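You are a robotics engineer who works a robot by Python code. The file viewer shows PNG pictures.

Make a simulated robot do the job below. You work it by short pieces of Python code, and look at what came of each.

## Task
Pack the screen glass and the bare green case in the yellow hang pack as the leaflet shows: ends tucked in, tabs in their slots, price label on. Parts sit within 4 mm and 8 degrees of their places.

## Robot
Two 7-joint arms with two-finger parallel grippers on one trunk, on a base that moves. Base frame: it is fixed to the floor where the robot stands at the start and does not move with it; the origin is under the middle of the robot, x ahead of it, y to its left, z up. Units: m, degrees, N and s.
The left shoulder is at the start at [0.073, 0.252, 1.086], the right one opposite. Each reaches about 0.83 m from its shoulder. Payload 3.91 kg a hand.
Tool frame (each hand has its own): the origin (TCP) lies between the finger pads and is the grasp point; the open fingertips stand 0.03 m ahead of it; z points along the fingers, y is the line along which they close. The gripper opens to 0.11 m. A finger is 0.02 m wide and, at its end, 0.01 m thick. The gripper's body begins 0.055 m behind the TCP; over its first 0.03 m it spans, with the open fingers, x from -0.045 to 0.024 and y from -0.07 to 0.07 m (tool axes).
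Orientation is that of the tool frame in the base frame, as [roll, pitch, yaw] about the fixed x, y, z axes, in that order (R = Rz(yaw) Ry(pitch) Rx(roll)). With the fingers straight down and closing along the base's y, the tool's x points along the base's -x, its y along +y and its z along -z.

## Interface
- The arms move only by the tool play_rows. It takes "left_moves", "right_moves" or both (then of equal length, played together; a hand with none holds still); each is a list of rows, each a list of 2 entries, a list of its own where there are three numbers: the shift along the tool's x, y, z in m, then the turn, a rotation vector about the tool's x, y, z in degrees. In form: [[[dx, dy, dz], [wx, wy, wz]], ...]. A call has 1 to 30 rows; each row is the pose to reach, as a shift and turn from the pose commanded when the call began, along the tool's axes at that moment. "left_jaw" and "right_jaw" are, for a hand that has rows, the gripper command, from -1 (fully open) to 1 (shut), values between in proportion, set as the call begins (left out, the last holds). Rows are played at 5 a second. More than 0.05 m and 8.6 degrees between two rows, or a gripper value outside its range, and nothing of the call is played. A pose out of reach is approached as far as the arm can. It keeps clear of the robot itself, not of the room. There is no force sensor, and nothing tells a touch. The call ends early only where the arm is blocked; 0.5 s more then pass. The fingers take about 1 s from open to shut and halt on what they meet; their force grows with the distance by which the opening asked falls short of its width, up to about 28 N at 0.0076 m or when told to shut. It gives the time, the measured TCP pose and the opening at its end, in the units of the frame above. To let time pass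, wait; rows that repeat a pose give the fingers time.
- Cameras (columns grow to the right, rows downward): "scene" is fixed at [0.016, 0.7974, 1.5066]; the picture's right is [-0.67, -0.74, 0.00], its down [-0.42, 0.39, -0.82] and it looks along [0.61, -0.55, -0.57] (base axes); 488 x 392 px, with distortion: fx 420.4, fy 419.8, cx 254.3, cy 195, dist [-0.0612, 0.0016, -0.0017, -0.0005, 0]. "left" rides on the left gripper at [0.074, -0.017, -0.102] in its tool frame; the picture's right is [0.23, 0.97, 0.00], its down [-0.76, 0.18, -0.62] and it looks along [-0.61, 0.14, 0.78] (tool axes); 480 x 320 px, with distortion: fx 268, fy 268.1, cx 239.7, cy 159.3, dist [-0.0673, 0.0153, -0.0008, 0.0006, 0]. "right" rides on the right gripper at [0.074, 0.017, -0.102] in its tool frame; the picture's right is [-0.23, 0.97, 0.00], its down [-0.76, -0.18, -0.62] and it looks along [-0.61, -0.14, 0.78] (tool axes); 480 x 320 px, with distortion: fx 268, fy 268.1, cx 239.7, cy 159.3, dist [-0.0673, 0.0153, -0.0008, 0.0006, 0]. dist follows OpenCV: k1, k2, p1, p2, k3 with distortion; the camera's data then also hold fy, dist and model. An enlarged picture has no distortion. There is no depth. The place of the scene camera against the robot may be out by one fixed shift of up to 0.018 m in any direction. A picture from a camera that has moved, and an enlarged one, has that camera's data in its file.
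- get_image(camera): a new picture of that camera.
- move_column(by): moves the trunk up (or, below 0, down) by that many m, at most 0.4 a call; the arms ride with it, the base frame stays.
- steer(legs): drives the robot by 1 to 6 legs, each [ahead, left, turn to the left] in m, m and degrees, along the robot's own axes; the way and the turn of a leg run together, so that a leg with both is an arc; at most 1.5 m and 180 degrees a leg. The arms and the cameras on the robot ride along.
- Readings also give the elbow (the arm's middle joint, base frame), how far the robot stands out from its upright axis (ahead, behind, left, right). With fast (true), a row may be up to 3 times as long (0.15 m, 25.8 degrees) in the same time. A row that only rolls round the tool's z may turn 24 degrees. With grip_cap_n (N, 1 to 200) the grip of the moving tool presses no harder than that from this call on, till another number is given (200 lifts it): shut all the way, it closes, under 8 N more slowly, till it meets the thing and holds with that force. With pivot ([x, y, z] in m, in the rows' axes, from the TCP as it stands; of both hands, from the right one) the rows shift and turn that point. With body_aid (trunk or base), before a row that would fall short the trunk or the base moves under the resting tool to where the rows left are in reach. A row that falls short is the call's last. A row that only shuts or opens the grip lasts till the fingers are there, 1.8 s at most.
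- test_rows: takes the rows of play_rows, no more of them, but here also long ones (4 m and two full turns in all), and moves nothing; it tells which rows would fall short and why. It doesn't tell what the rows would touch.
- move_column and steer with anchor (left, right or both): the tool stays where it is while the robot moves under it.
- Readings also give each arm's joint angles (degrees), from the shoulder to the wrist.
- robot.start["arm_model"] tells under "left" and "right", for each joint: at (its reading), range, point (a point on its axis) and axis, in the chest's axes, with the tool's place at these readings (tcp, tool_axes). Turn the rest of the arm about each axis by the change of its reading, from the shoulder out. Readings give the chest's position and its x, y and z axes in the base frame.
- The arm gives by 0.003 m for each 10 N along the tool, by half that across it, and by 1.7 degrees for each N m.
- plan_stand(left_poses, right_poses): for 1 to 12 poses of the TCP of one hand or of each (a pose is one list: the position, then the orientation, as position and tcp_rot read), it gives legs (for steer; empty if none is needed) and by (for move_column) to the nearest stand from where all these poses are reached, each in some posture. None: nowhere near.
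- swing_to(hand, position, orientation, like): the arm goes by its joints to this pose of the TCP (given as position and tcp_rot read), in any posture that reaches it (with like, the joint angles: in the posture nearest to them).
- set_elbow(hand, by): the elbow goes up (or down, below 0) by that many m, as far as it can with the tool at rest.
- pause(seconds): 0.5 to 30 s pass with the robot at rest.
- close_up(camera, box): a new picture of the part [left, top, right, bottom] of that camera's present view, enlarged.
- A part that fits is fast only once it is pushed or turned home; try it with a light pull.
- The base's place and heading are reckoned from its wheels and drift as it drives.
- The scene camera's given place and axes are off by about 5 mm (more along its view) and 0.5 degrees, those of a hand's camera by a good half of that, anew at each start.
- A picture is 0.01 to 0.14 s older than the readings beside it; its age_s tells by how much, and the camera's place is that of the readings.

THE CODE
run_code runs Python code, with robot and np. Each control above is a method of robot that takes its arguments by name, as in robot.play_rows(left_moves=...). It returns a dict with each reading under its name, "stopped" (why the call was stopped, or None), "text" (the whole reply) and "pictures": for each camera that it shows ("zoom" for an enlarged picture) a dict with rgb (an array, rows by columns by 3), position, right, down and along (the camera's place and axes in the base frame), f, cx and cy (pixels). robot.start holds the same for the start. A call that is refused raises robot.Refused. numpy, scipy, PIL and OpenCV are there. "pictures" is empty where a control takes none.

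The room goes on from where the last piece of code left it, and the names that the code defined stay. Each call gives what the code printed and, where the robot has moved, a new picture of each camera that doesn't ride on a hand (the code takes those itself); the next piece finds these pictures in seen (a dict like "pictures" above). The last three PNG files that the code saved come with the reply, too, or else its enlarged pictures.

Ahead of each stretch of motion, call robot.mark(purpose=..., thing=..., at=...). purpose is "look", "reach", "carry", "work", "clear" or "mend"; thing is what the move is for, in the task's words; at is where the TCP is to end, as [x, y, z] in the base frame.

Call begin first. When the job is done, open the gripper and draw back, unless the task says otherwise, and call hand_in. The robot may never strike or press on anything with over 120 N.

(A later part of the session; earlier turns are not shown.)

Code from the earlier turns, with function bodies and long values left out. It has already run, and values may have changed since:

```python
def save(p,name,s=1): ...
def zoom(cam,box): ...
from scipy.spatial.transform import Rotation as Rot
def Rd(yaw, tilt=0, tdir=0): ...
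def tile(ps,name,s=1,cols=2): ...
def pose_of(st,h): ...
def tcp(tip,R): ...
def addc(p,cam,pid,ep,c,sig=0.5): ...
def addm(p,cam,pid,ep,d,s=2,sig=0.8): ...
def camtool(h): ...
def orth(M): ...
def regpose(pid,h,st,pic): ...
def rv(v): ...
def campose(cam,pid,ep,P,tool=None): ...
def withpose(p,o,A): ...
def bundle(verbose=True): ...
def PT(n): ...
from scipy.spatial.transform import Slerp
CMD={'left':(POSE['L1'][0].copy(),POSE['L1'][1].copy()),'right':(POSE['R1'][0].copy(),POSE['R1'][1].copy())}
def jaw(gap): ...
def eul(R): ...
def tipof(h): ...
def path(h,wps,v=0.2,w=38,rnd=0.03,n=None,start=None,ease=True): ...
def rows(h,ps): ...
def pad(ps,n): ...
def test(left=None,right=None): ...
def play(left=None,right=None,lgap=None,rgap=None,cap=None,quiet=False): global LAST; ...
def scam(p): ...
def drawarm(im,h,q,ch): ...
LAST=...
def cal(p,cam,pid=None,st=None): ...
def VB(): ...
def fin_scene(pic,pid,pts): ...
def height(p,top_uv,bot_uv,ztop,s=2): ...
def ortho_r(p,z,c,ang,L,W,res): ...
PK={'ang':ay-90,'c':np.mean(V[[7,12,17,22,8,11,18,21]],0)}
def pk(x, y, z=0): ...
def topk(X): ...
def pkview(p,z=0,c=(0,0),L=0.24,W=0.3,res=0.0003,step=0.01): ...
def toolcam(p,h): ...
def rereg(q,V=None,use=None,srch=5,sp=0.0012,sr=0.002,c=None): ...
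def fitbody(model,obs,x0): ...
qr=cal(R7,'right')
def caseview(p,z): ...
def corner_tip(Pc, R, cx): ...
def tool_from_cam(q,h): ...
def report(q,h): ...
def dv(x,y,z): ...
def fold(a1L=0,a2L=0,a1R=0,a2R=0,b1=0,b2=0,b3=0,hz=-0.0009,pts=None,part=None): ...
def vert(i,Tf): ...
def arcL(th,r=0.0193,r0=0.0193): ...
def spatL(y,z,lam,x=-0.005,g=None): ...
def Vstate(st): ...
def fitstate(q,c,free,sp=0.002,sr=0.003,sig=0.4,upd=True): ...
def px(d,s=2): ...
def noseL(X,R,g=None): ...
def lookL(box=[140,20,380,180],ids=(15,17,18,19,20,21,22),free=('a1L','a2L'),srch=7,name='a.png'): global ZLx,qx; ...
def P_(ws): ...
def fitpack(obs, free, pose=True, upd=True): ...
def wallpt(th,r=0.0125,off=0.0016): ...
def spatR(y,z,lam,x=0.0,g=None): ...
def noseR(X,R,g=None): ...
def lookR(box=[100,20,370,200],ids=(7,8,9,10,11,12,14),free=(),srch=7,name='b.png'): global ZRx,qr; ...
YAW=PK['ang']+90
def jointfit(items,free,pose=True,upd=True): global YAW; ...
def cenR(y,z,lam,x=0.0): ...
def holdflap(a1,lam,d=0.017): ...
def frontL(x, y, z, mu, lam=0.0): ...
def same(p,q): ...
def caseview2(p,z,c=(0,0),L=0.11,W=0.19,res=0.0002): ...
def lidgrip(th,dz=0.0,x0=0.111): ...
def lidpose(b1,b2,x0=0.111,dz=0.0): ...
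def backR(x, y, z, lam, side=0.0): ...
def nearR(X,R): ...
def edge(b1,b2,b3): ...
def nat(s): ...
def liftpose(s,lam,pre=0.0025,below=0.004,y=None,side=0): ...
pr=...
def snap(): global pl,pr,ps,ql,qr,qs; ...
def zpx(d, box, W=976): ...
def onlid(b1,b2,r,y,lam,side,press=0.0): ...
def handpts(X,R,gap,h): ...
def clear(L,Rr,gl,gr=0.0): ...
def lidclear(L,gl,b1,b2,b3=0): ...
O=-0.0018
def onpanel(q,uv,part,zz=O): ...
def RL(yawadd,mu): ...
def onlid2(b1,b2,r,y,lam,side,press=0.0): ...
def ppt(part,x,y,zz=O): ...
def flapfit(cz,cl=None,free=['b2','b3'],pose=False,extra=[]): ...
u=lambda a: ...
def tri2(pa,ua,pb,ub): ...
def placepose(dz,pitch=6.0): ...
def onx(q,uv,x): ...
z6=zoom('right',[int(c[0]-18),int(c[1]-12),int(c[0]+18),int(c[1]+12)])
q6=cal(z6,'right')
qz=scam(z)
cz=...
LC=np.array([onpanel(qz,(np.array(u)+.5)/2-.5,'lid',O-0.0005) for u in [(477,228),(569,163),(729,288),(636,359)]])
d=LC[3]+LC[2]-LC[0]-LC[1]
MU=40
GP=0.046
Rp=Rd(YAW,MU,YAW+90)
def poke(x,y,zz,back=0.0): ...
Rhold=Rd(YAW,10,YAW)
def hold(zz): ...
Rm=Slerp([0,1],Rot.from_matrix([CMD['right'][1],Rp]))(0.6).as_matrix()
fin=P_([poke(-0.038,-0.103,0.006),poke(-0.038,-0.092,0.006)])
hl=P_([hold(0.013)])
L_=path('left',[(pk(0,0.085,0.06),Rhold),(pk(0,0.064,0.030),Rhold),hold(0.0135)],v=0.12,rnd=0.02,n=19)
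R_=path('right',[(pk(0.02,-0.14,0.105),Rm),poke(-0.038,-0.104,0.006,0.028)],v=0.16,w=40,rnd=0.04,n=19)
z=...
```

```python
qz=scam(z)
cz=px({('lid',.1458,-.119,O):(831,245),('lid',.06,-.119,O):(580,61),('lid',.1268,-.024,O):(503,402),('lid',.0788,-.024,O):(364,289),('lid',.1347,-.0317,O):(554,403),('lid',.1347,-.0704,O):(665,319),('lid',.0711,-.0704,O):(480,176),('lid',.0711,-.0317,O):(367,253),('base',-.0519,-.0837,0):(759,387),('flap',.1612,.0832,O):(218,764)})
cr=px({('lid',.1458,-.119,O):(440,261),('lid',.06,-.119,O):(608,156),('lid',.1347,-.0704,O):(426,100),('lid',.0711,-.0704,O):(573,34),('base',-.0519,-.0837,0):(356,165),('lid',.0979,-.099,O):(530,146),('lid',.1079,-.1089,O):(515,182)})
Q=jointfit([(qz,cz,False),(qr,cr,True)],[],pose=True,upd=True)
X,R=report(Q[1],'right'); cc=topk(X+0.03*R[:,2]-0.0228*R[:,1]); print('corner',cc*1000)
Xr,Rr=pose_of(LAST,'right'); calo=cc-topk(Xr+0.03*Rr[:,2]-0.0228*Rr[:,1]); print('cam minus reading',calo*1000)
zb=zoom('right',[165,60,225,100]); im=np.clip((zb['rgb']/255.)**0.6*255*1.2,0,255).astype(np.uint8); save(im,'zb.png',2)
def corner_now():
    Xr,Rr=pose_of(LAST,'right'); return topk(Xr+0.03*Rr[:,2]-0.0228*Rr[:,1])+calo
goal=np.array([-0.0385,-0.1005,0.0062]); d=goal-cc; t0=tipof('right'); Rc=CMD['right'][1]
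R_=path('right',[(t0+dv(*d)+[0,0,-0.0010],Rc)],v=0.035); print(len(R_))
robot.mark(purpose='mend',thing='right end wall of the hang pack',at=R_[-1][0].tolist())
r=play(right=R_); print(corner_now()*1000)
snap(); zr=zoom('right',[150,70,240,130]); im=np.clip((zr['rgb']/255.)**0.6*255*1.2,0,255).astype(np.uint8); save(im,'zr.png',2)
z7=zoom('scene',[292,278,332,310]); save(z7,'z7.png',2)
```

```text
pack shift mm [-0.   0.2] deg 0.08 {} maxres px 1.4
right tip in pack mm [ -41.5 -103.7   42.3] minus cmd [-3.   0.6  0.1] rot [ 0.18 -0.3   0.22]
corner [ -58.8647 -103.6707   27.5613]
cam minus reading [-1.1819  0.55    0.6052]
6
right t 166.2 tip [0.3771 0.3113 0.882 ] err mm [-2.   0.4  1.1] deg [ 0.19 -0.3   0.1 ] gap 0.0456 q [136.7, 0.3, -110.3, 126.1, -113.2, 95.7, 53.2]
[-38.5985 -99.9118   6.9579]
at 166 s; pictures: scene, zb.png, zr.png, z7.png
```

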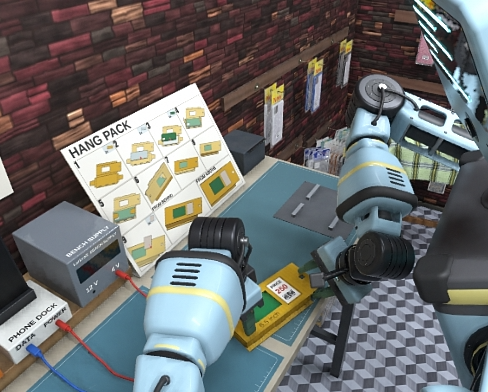

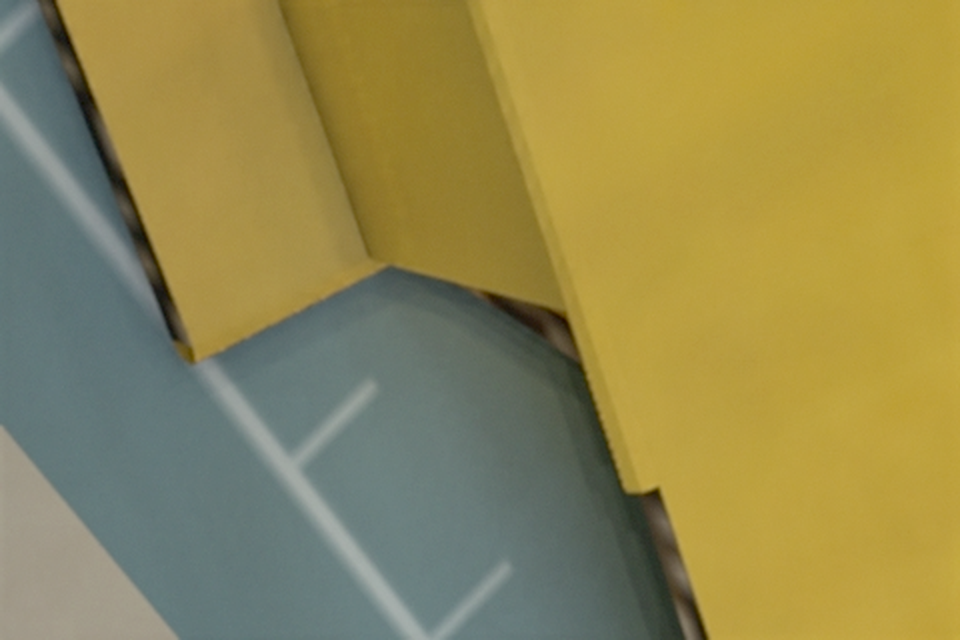

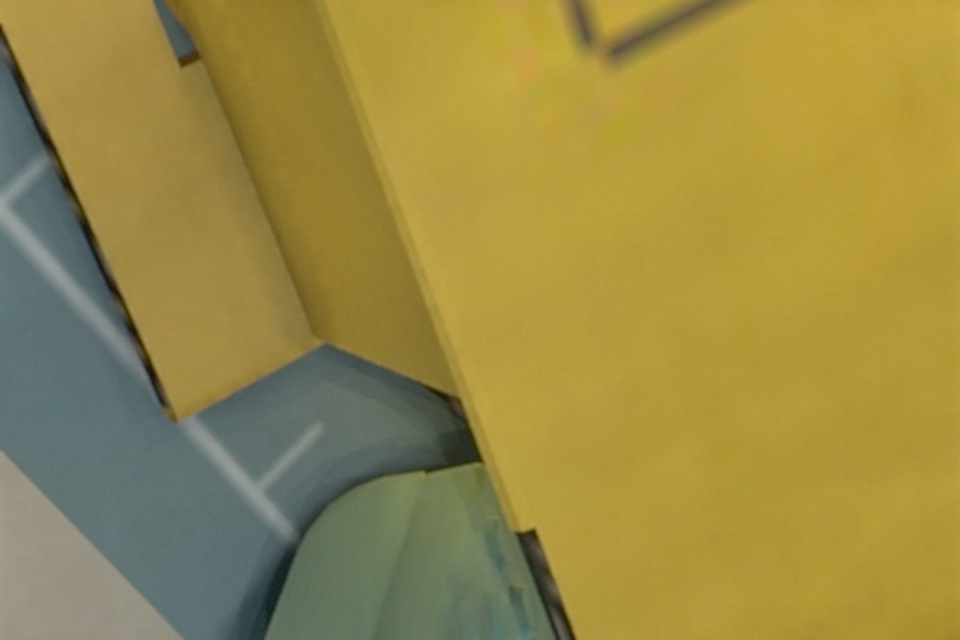

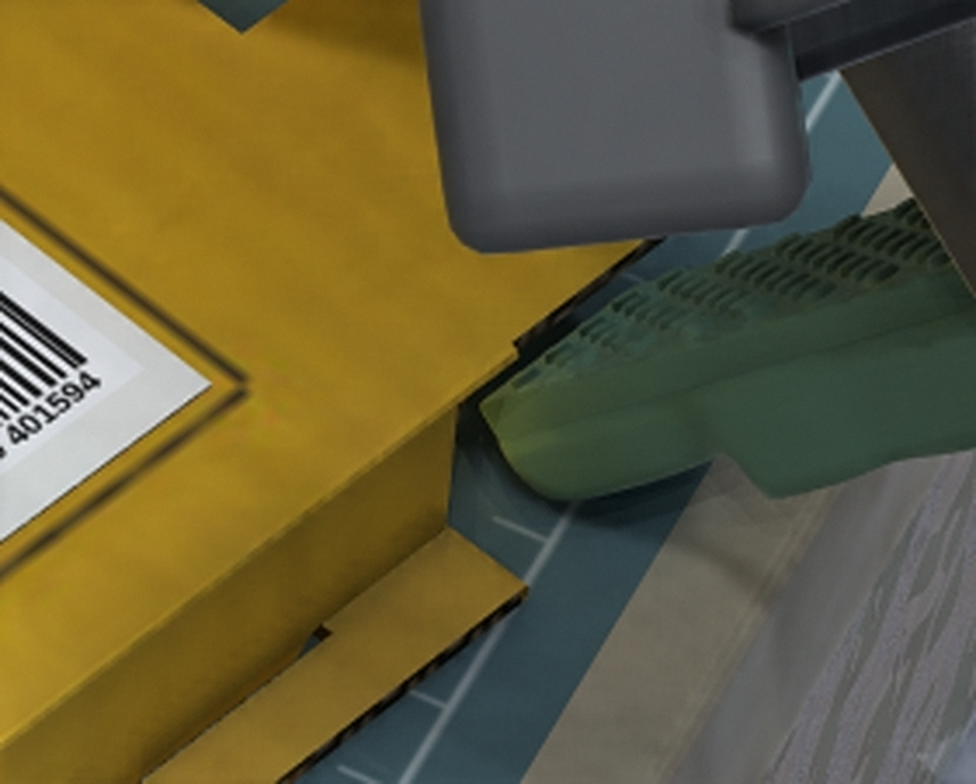

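```python
Xc,Rc=CMD['right']
R_=[(Xc+dv(0.0014,0.0015,-0.0008),Rc),(Xc+dv(0.0018,0.0045,-0.001),Rc),(Xc+dv(0.0018,0.0075,-0.001),Rc),(Xc+dv(0.0018,0.009,-0.001),Rc)]
robot.mark(purpose='mend',thing='right end wall of the hang pack',at=R_[-1][0].tolist())
r=play(right=R_); print(corner_now()*1000)
zr=zoom('right',[150,70,240,130]); im=np.clip((zr['rgb']/255.)**0.6*255*1.2,0,255).astype(np.uint8); save(im,'zr.png',2)
z7=zoom('scene',[292,278,332,310]); save(z7,'z7.png',2)
```

```text
right t 167.2 tip [0.3787 0.3169 0.8812] err mm [-2.3 -2.7  1.3] deg [-0.5  -0.09  0.2 ] gap 0.0456 q [136.4, -0.6, -110.1, 124.1, -112.7, 95.6, 51.8]
[-37.1425 -94.5362   6.1523]
at 167 s; pictures: scene, zr.png, z7.png
```

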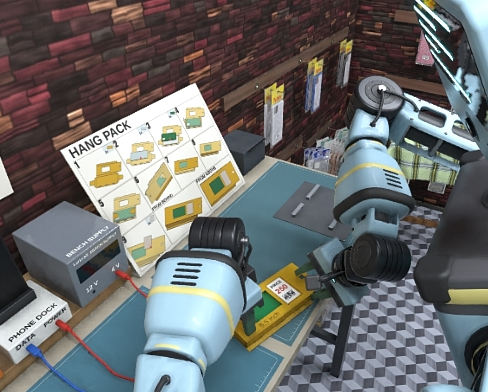

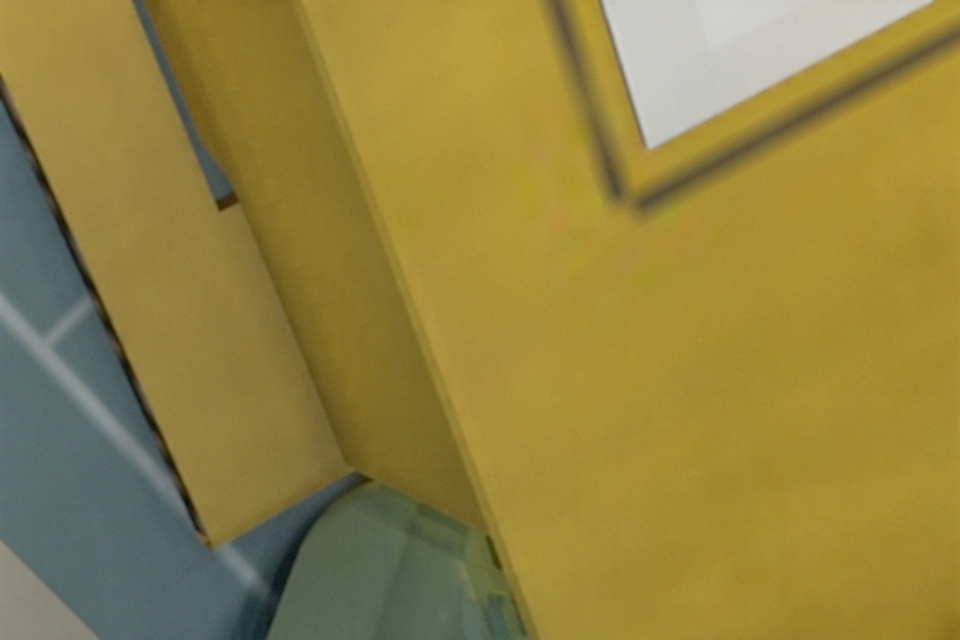

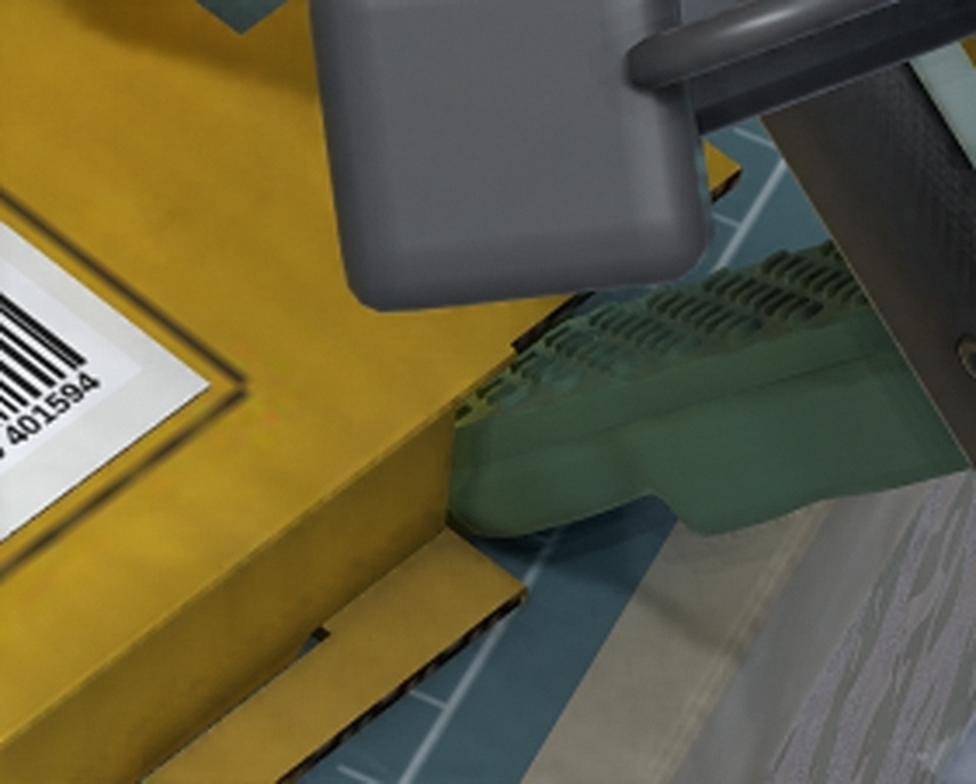

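```python
Xc,Rc=CMD['right']; t0=tipof('right'); bk=-Rc[:,2]
R_=P_([(t0+dv(0,-0.003,0),Rc),(t0+dv(0,-0.007,0),Rc),(t0+dv(0,-0.011,0)+0.004*bk,Rc),(t0+dv(0,-0.013,0)+0.013*bk,Rc),(t0+dv(0,-0.0135,0)+0.024*bk,Rc),(t0+dv(0,-0.0135,0)+0.031*bk,Rc)])
robot.mark(purpose='clear',thing='right end wall of the hang pack',at=R_[-1][0].tolist())
r=play(right=R_); print(corner_now()*1000)
snap()
zb2=zoom('right',[165,60,225,100]); im=np.clip((zb2['rgb']/255.)**0.6*255*1.2,0,255).astype(np.uint8); save(im,'zb.png',2)
z7=zoom('scene',[298,286,320,304]); im=np.clip((z7['rgb']/255.)**0.6*255*1.1,0,255).astype(np.uint8); save(im,'z7.png',2)
```

```text
right t 169.0 tip [0.3591 0.3069 0.9048] err mm [-1.8  0.1  1.2] deg [ 0.2 -0.2  0.2] gap 0.0456 q [138.5, -0.1, -106.2, 128.7, -109.1, 98.6, 54.7]
[ -56.5752 -104.6583   29.7545]
at 169 s; pictures: scene, zb.png, z7.png
```

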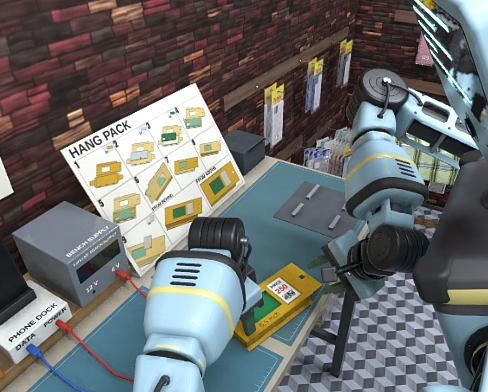

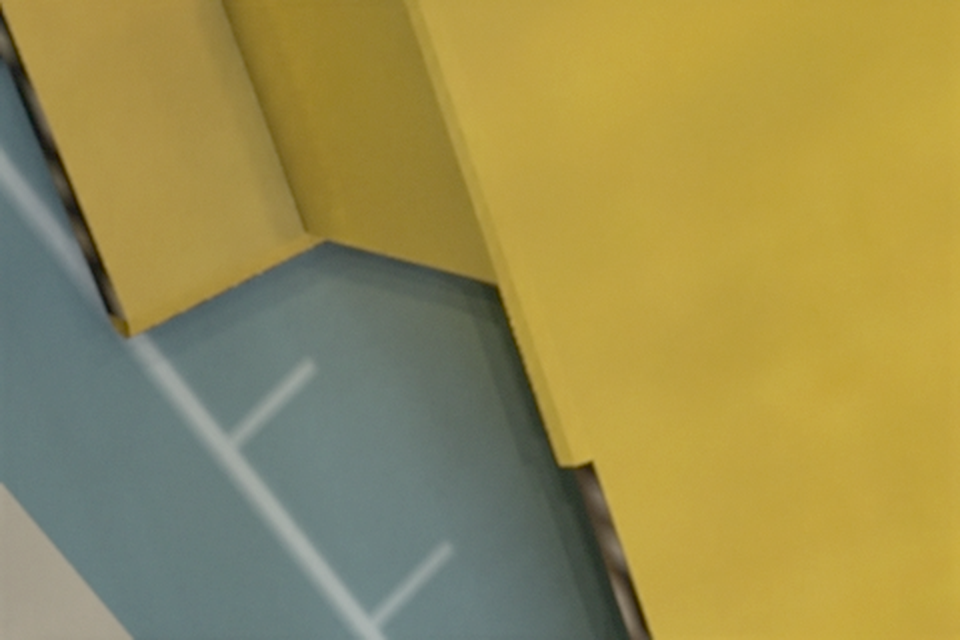

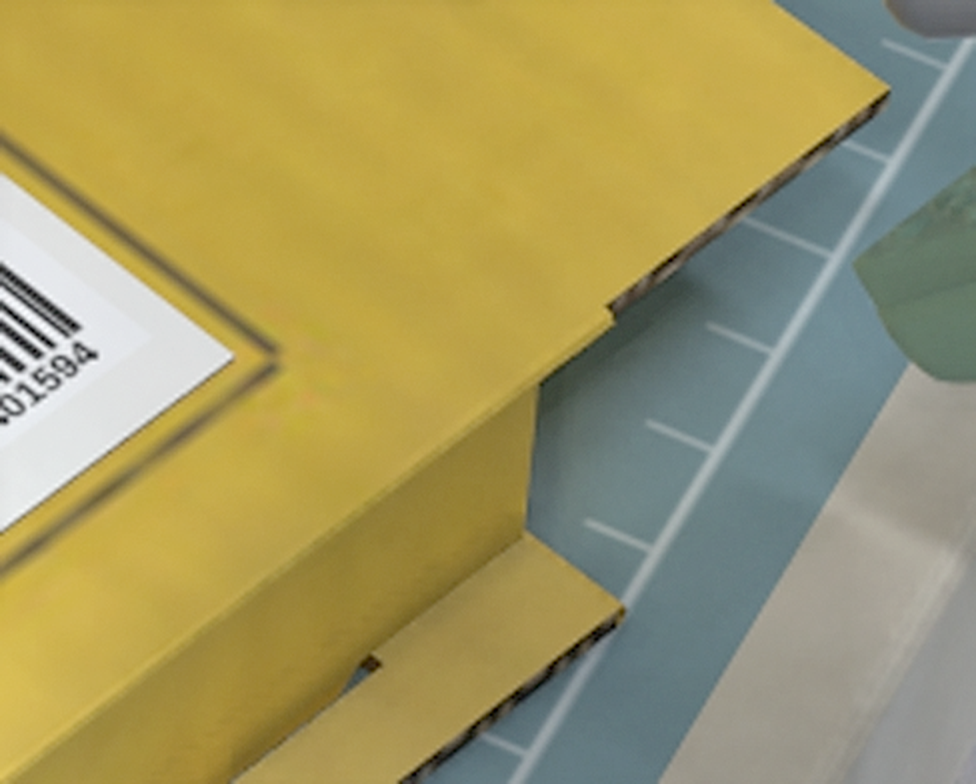

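```python
L_=path('left',[(pk(0,0.066,0.05),Rhold),(pk(0,0.24,0.13),Rd(YAW-15))],v=0.16,rnd=0.03)
R_=path('right',[(pk(-0.035,-0.125,0.075),Rd(YAW,32,YAW+90)),(pk(0.02,-0.24,0.14),Rd(YAW-15,5,YAW+90))],v=0.14,rnd=0.03,n=len(L_))
print(len(L_),[clear(a,b,0.1,0.1)[0] for a,b in zip(L_[:4],R_[:4])])
if test(left=L_,right=R_):
    robot.mark(purpose='clear',thing='hang pack',at=R_[-1][0].tolist())
    r=play(left=L_[:3],right=R_[:3],quiet=True) if False else None
    r=play(left=L_,right=R_,rgap=0.10)
    robot.pause(seconds=2)
    snap()
    z=zoom('scene',[205,255,330,360]); save(z,'z.png',2)
    z7=zoom('scene',[298,286,320,304]); im=np.clip((z7['rgb']/255.)**0.6*255*1.1,0,255).astype(np.uint8); save(im,'z7.png',2)
    z8=zoom('scene',[214,305,274,355]); save(z8,'z8.png',2)
```

```text
10 [41, 50, 79, 120]
test: every row is in reach
left t 171.5 tip [0.4034 0.6521 0.9923] err mm [-0.4  0.6  1.4] deg [ 0.12  0.07 -0.28] gap 0.0497 q [125.1, 52.8, -78.4, 97.5, -84.5, 105.4, 104.4]
right t 171.5 tip [0.4124 0.1707 1.0007] err mm [-2.1 -0.2 -0.2] deg [-0.26 -0.21  0.06] gap 0.0996 q [139.1, 42.3, -88.8, 124.6, -75.0, 94.5, 23.8]
at 173 s; pictures: scene, z.png, z7.png, z8.png
```

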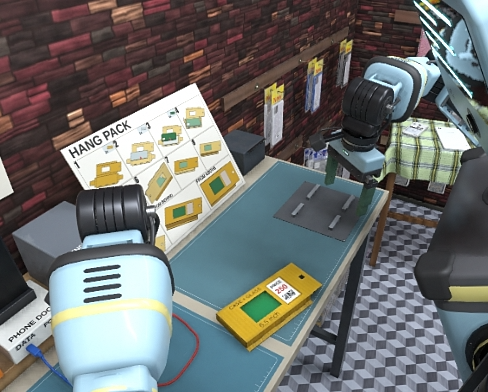

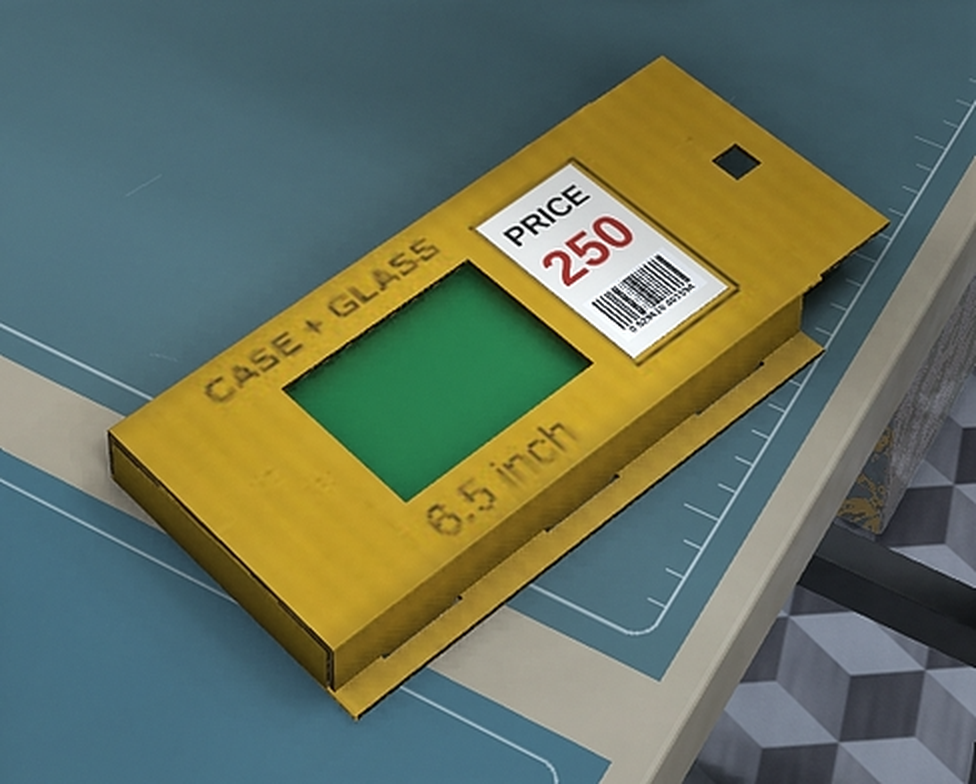

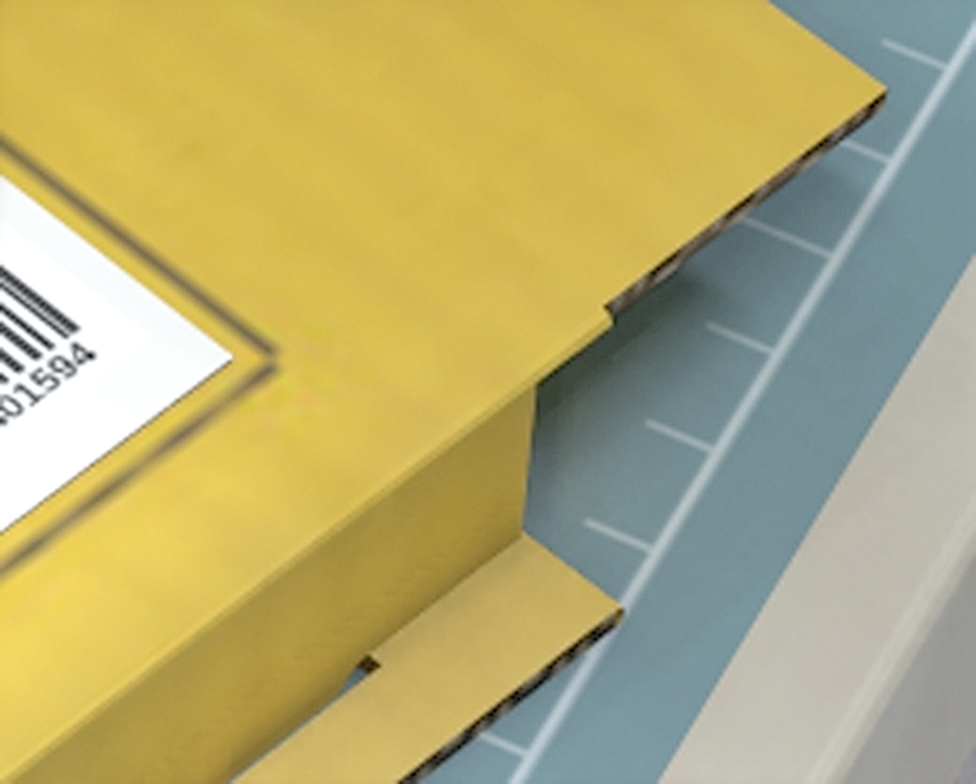

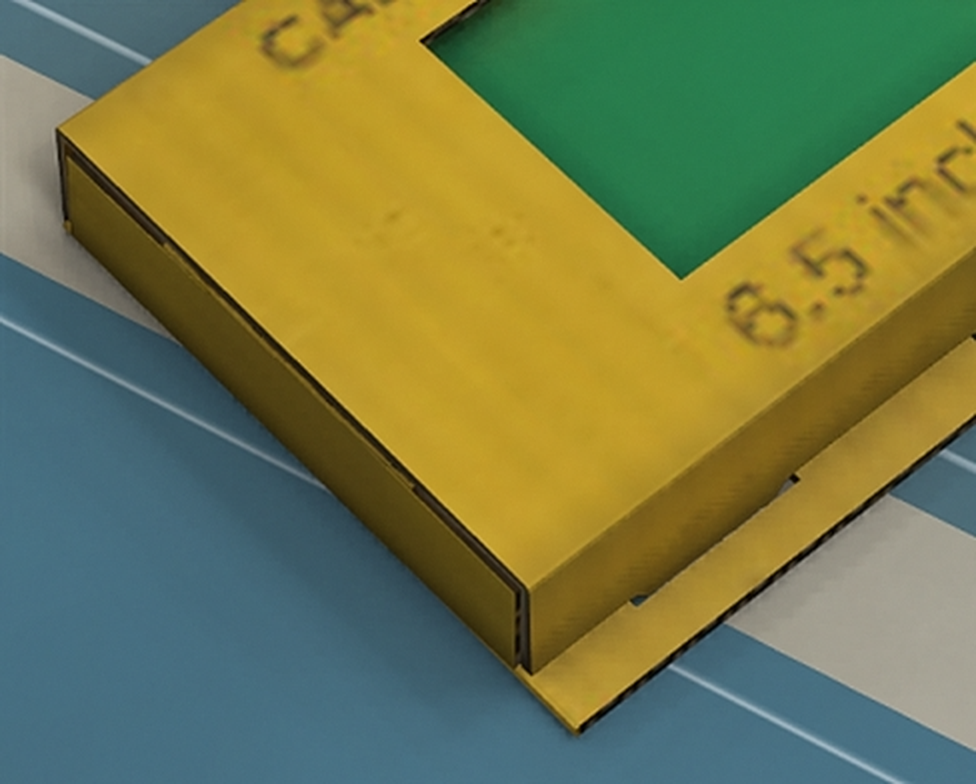

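Request:
hand_in()

```text
Handed in.
```

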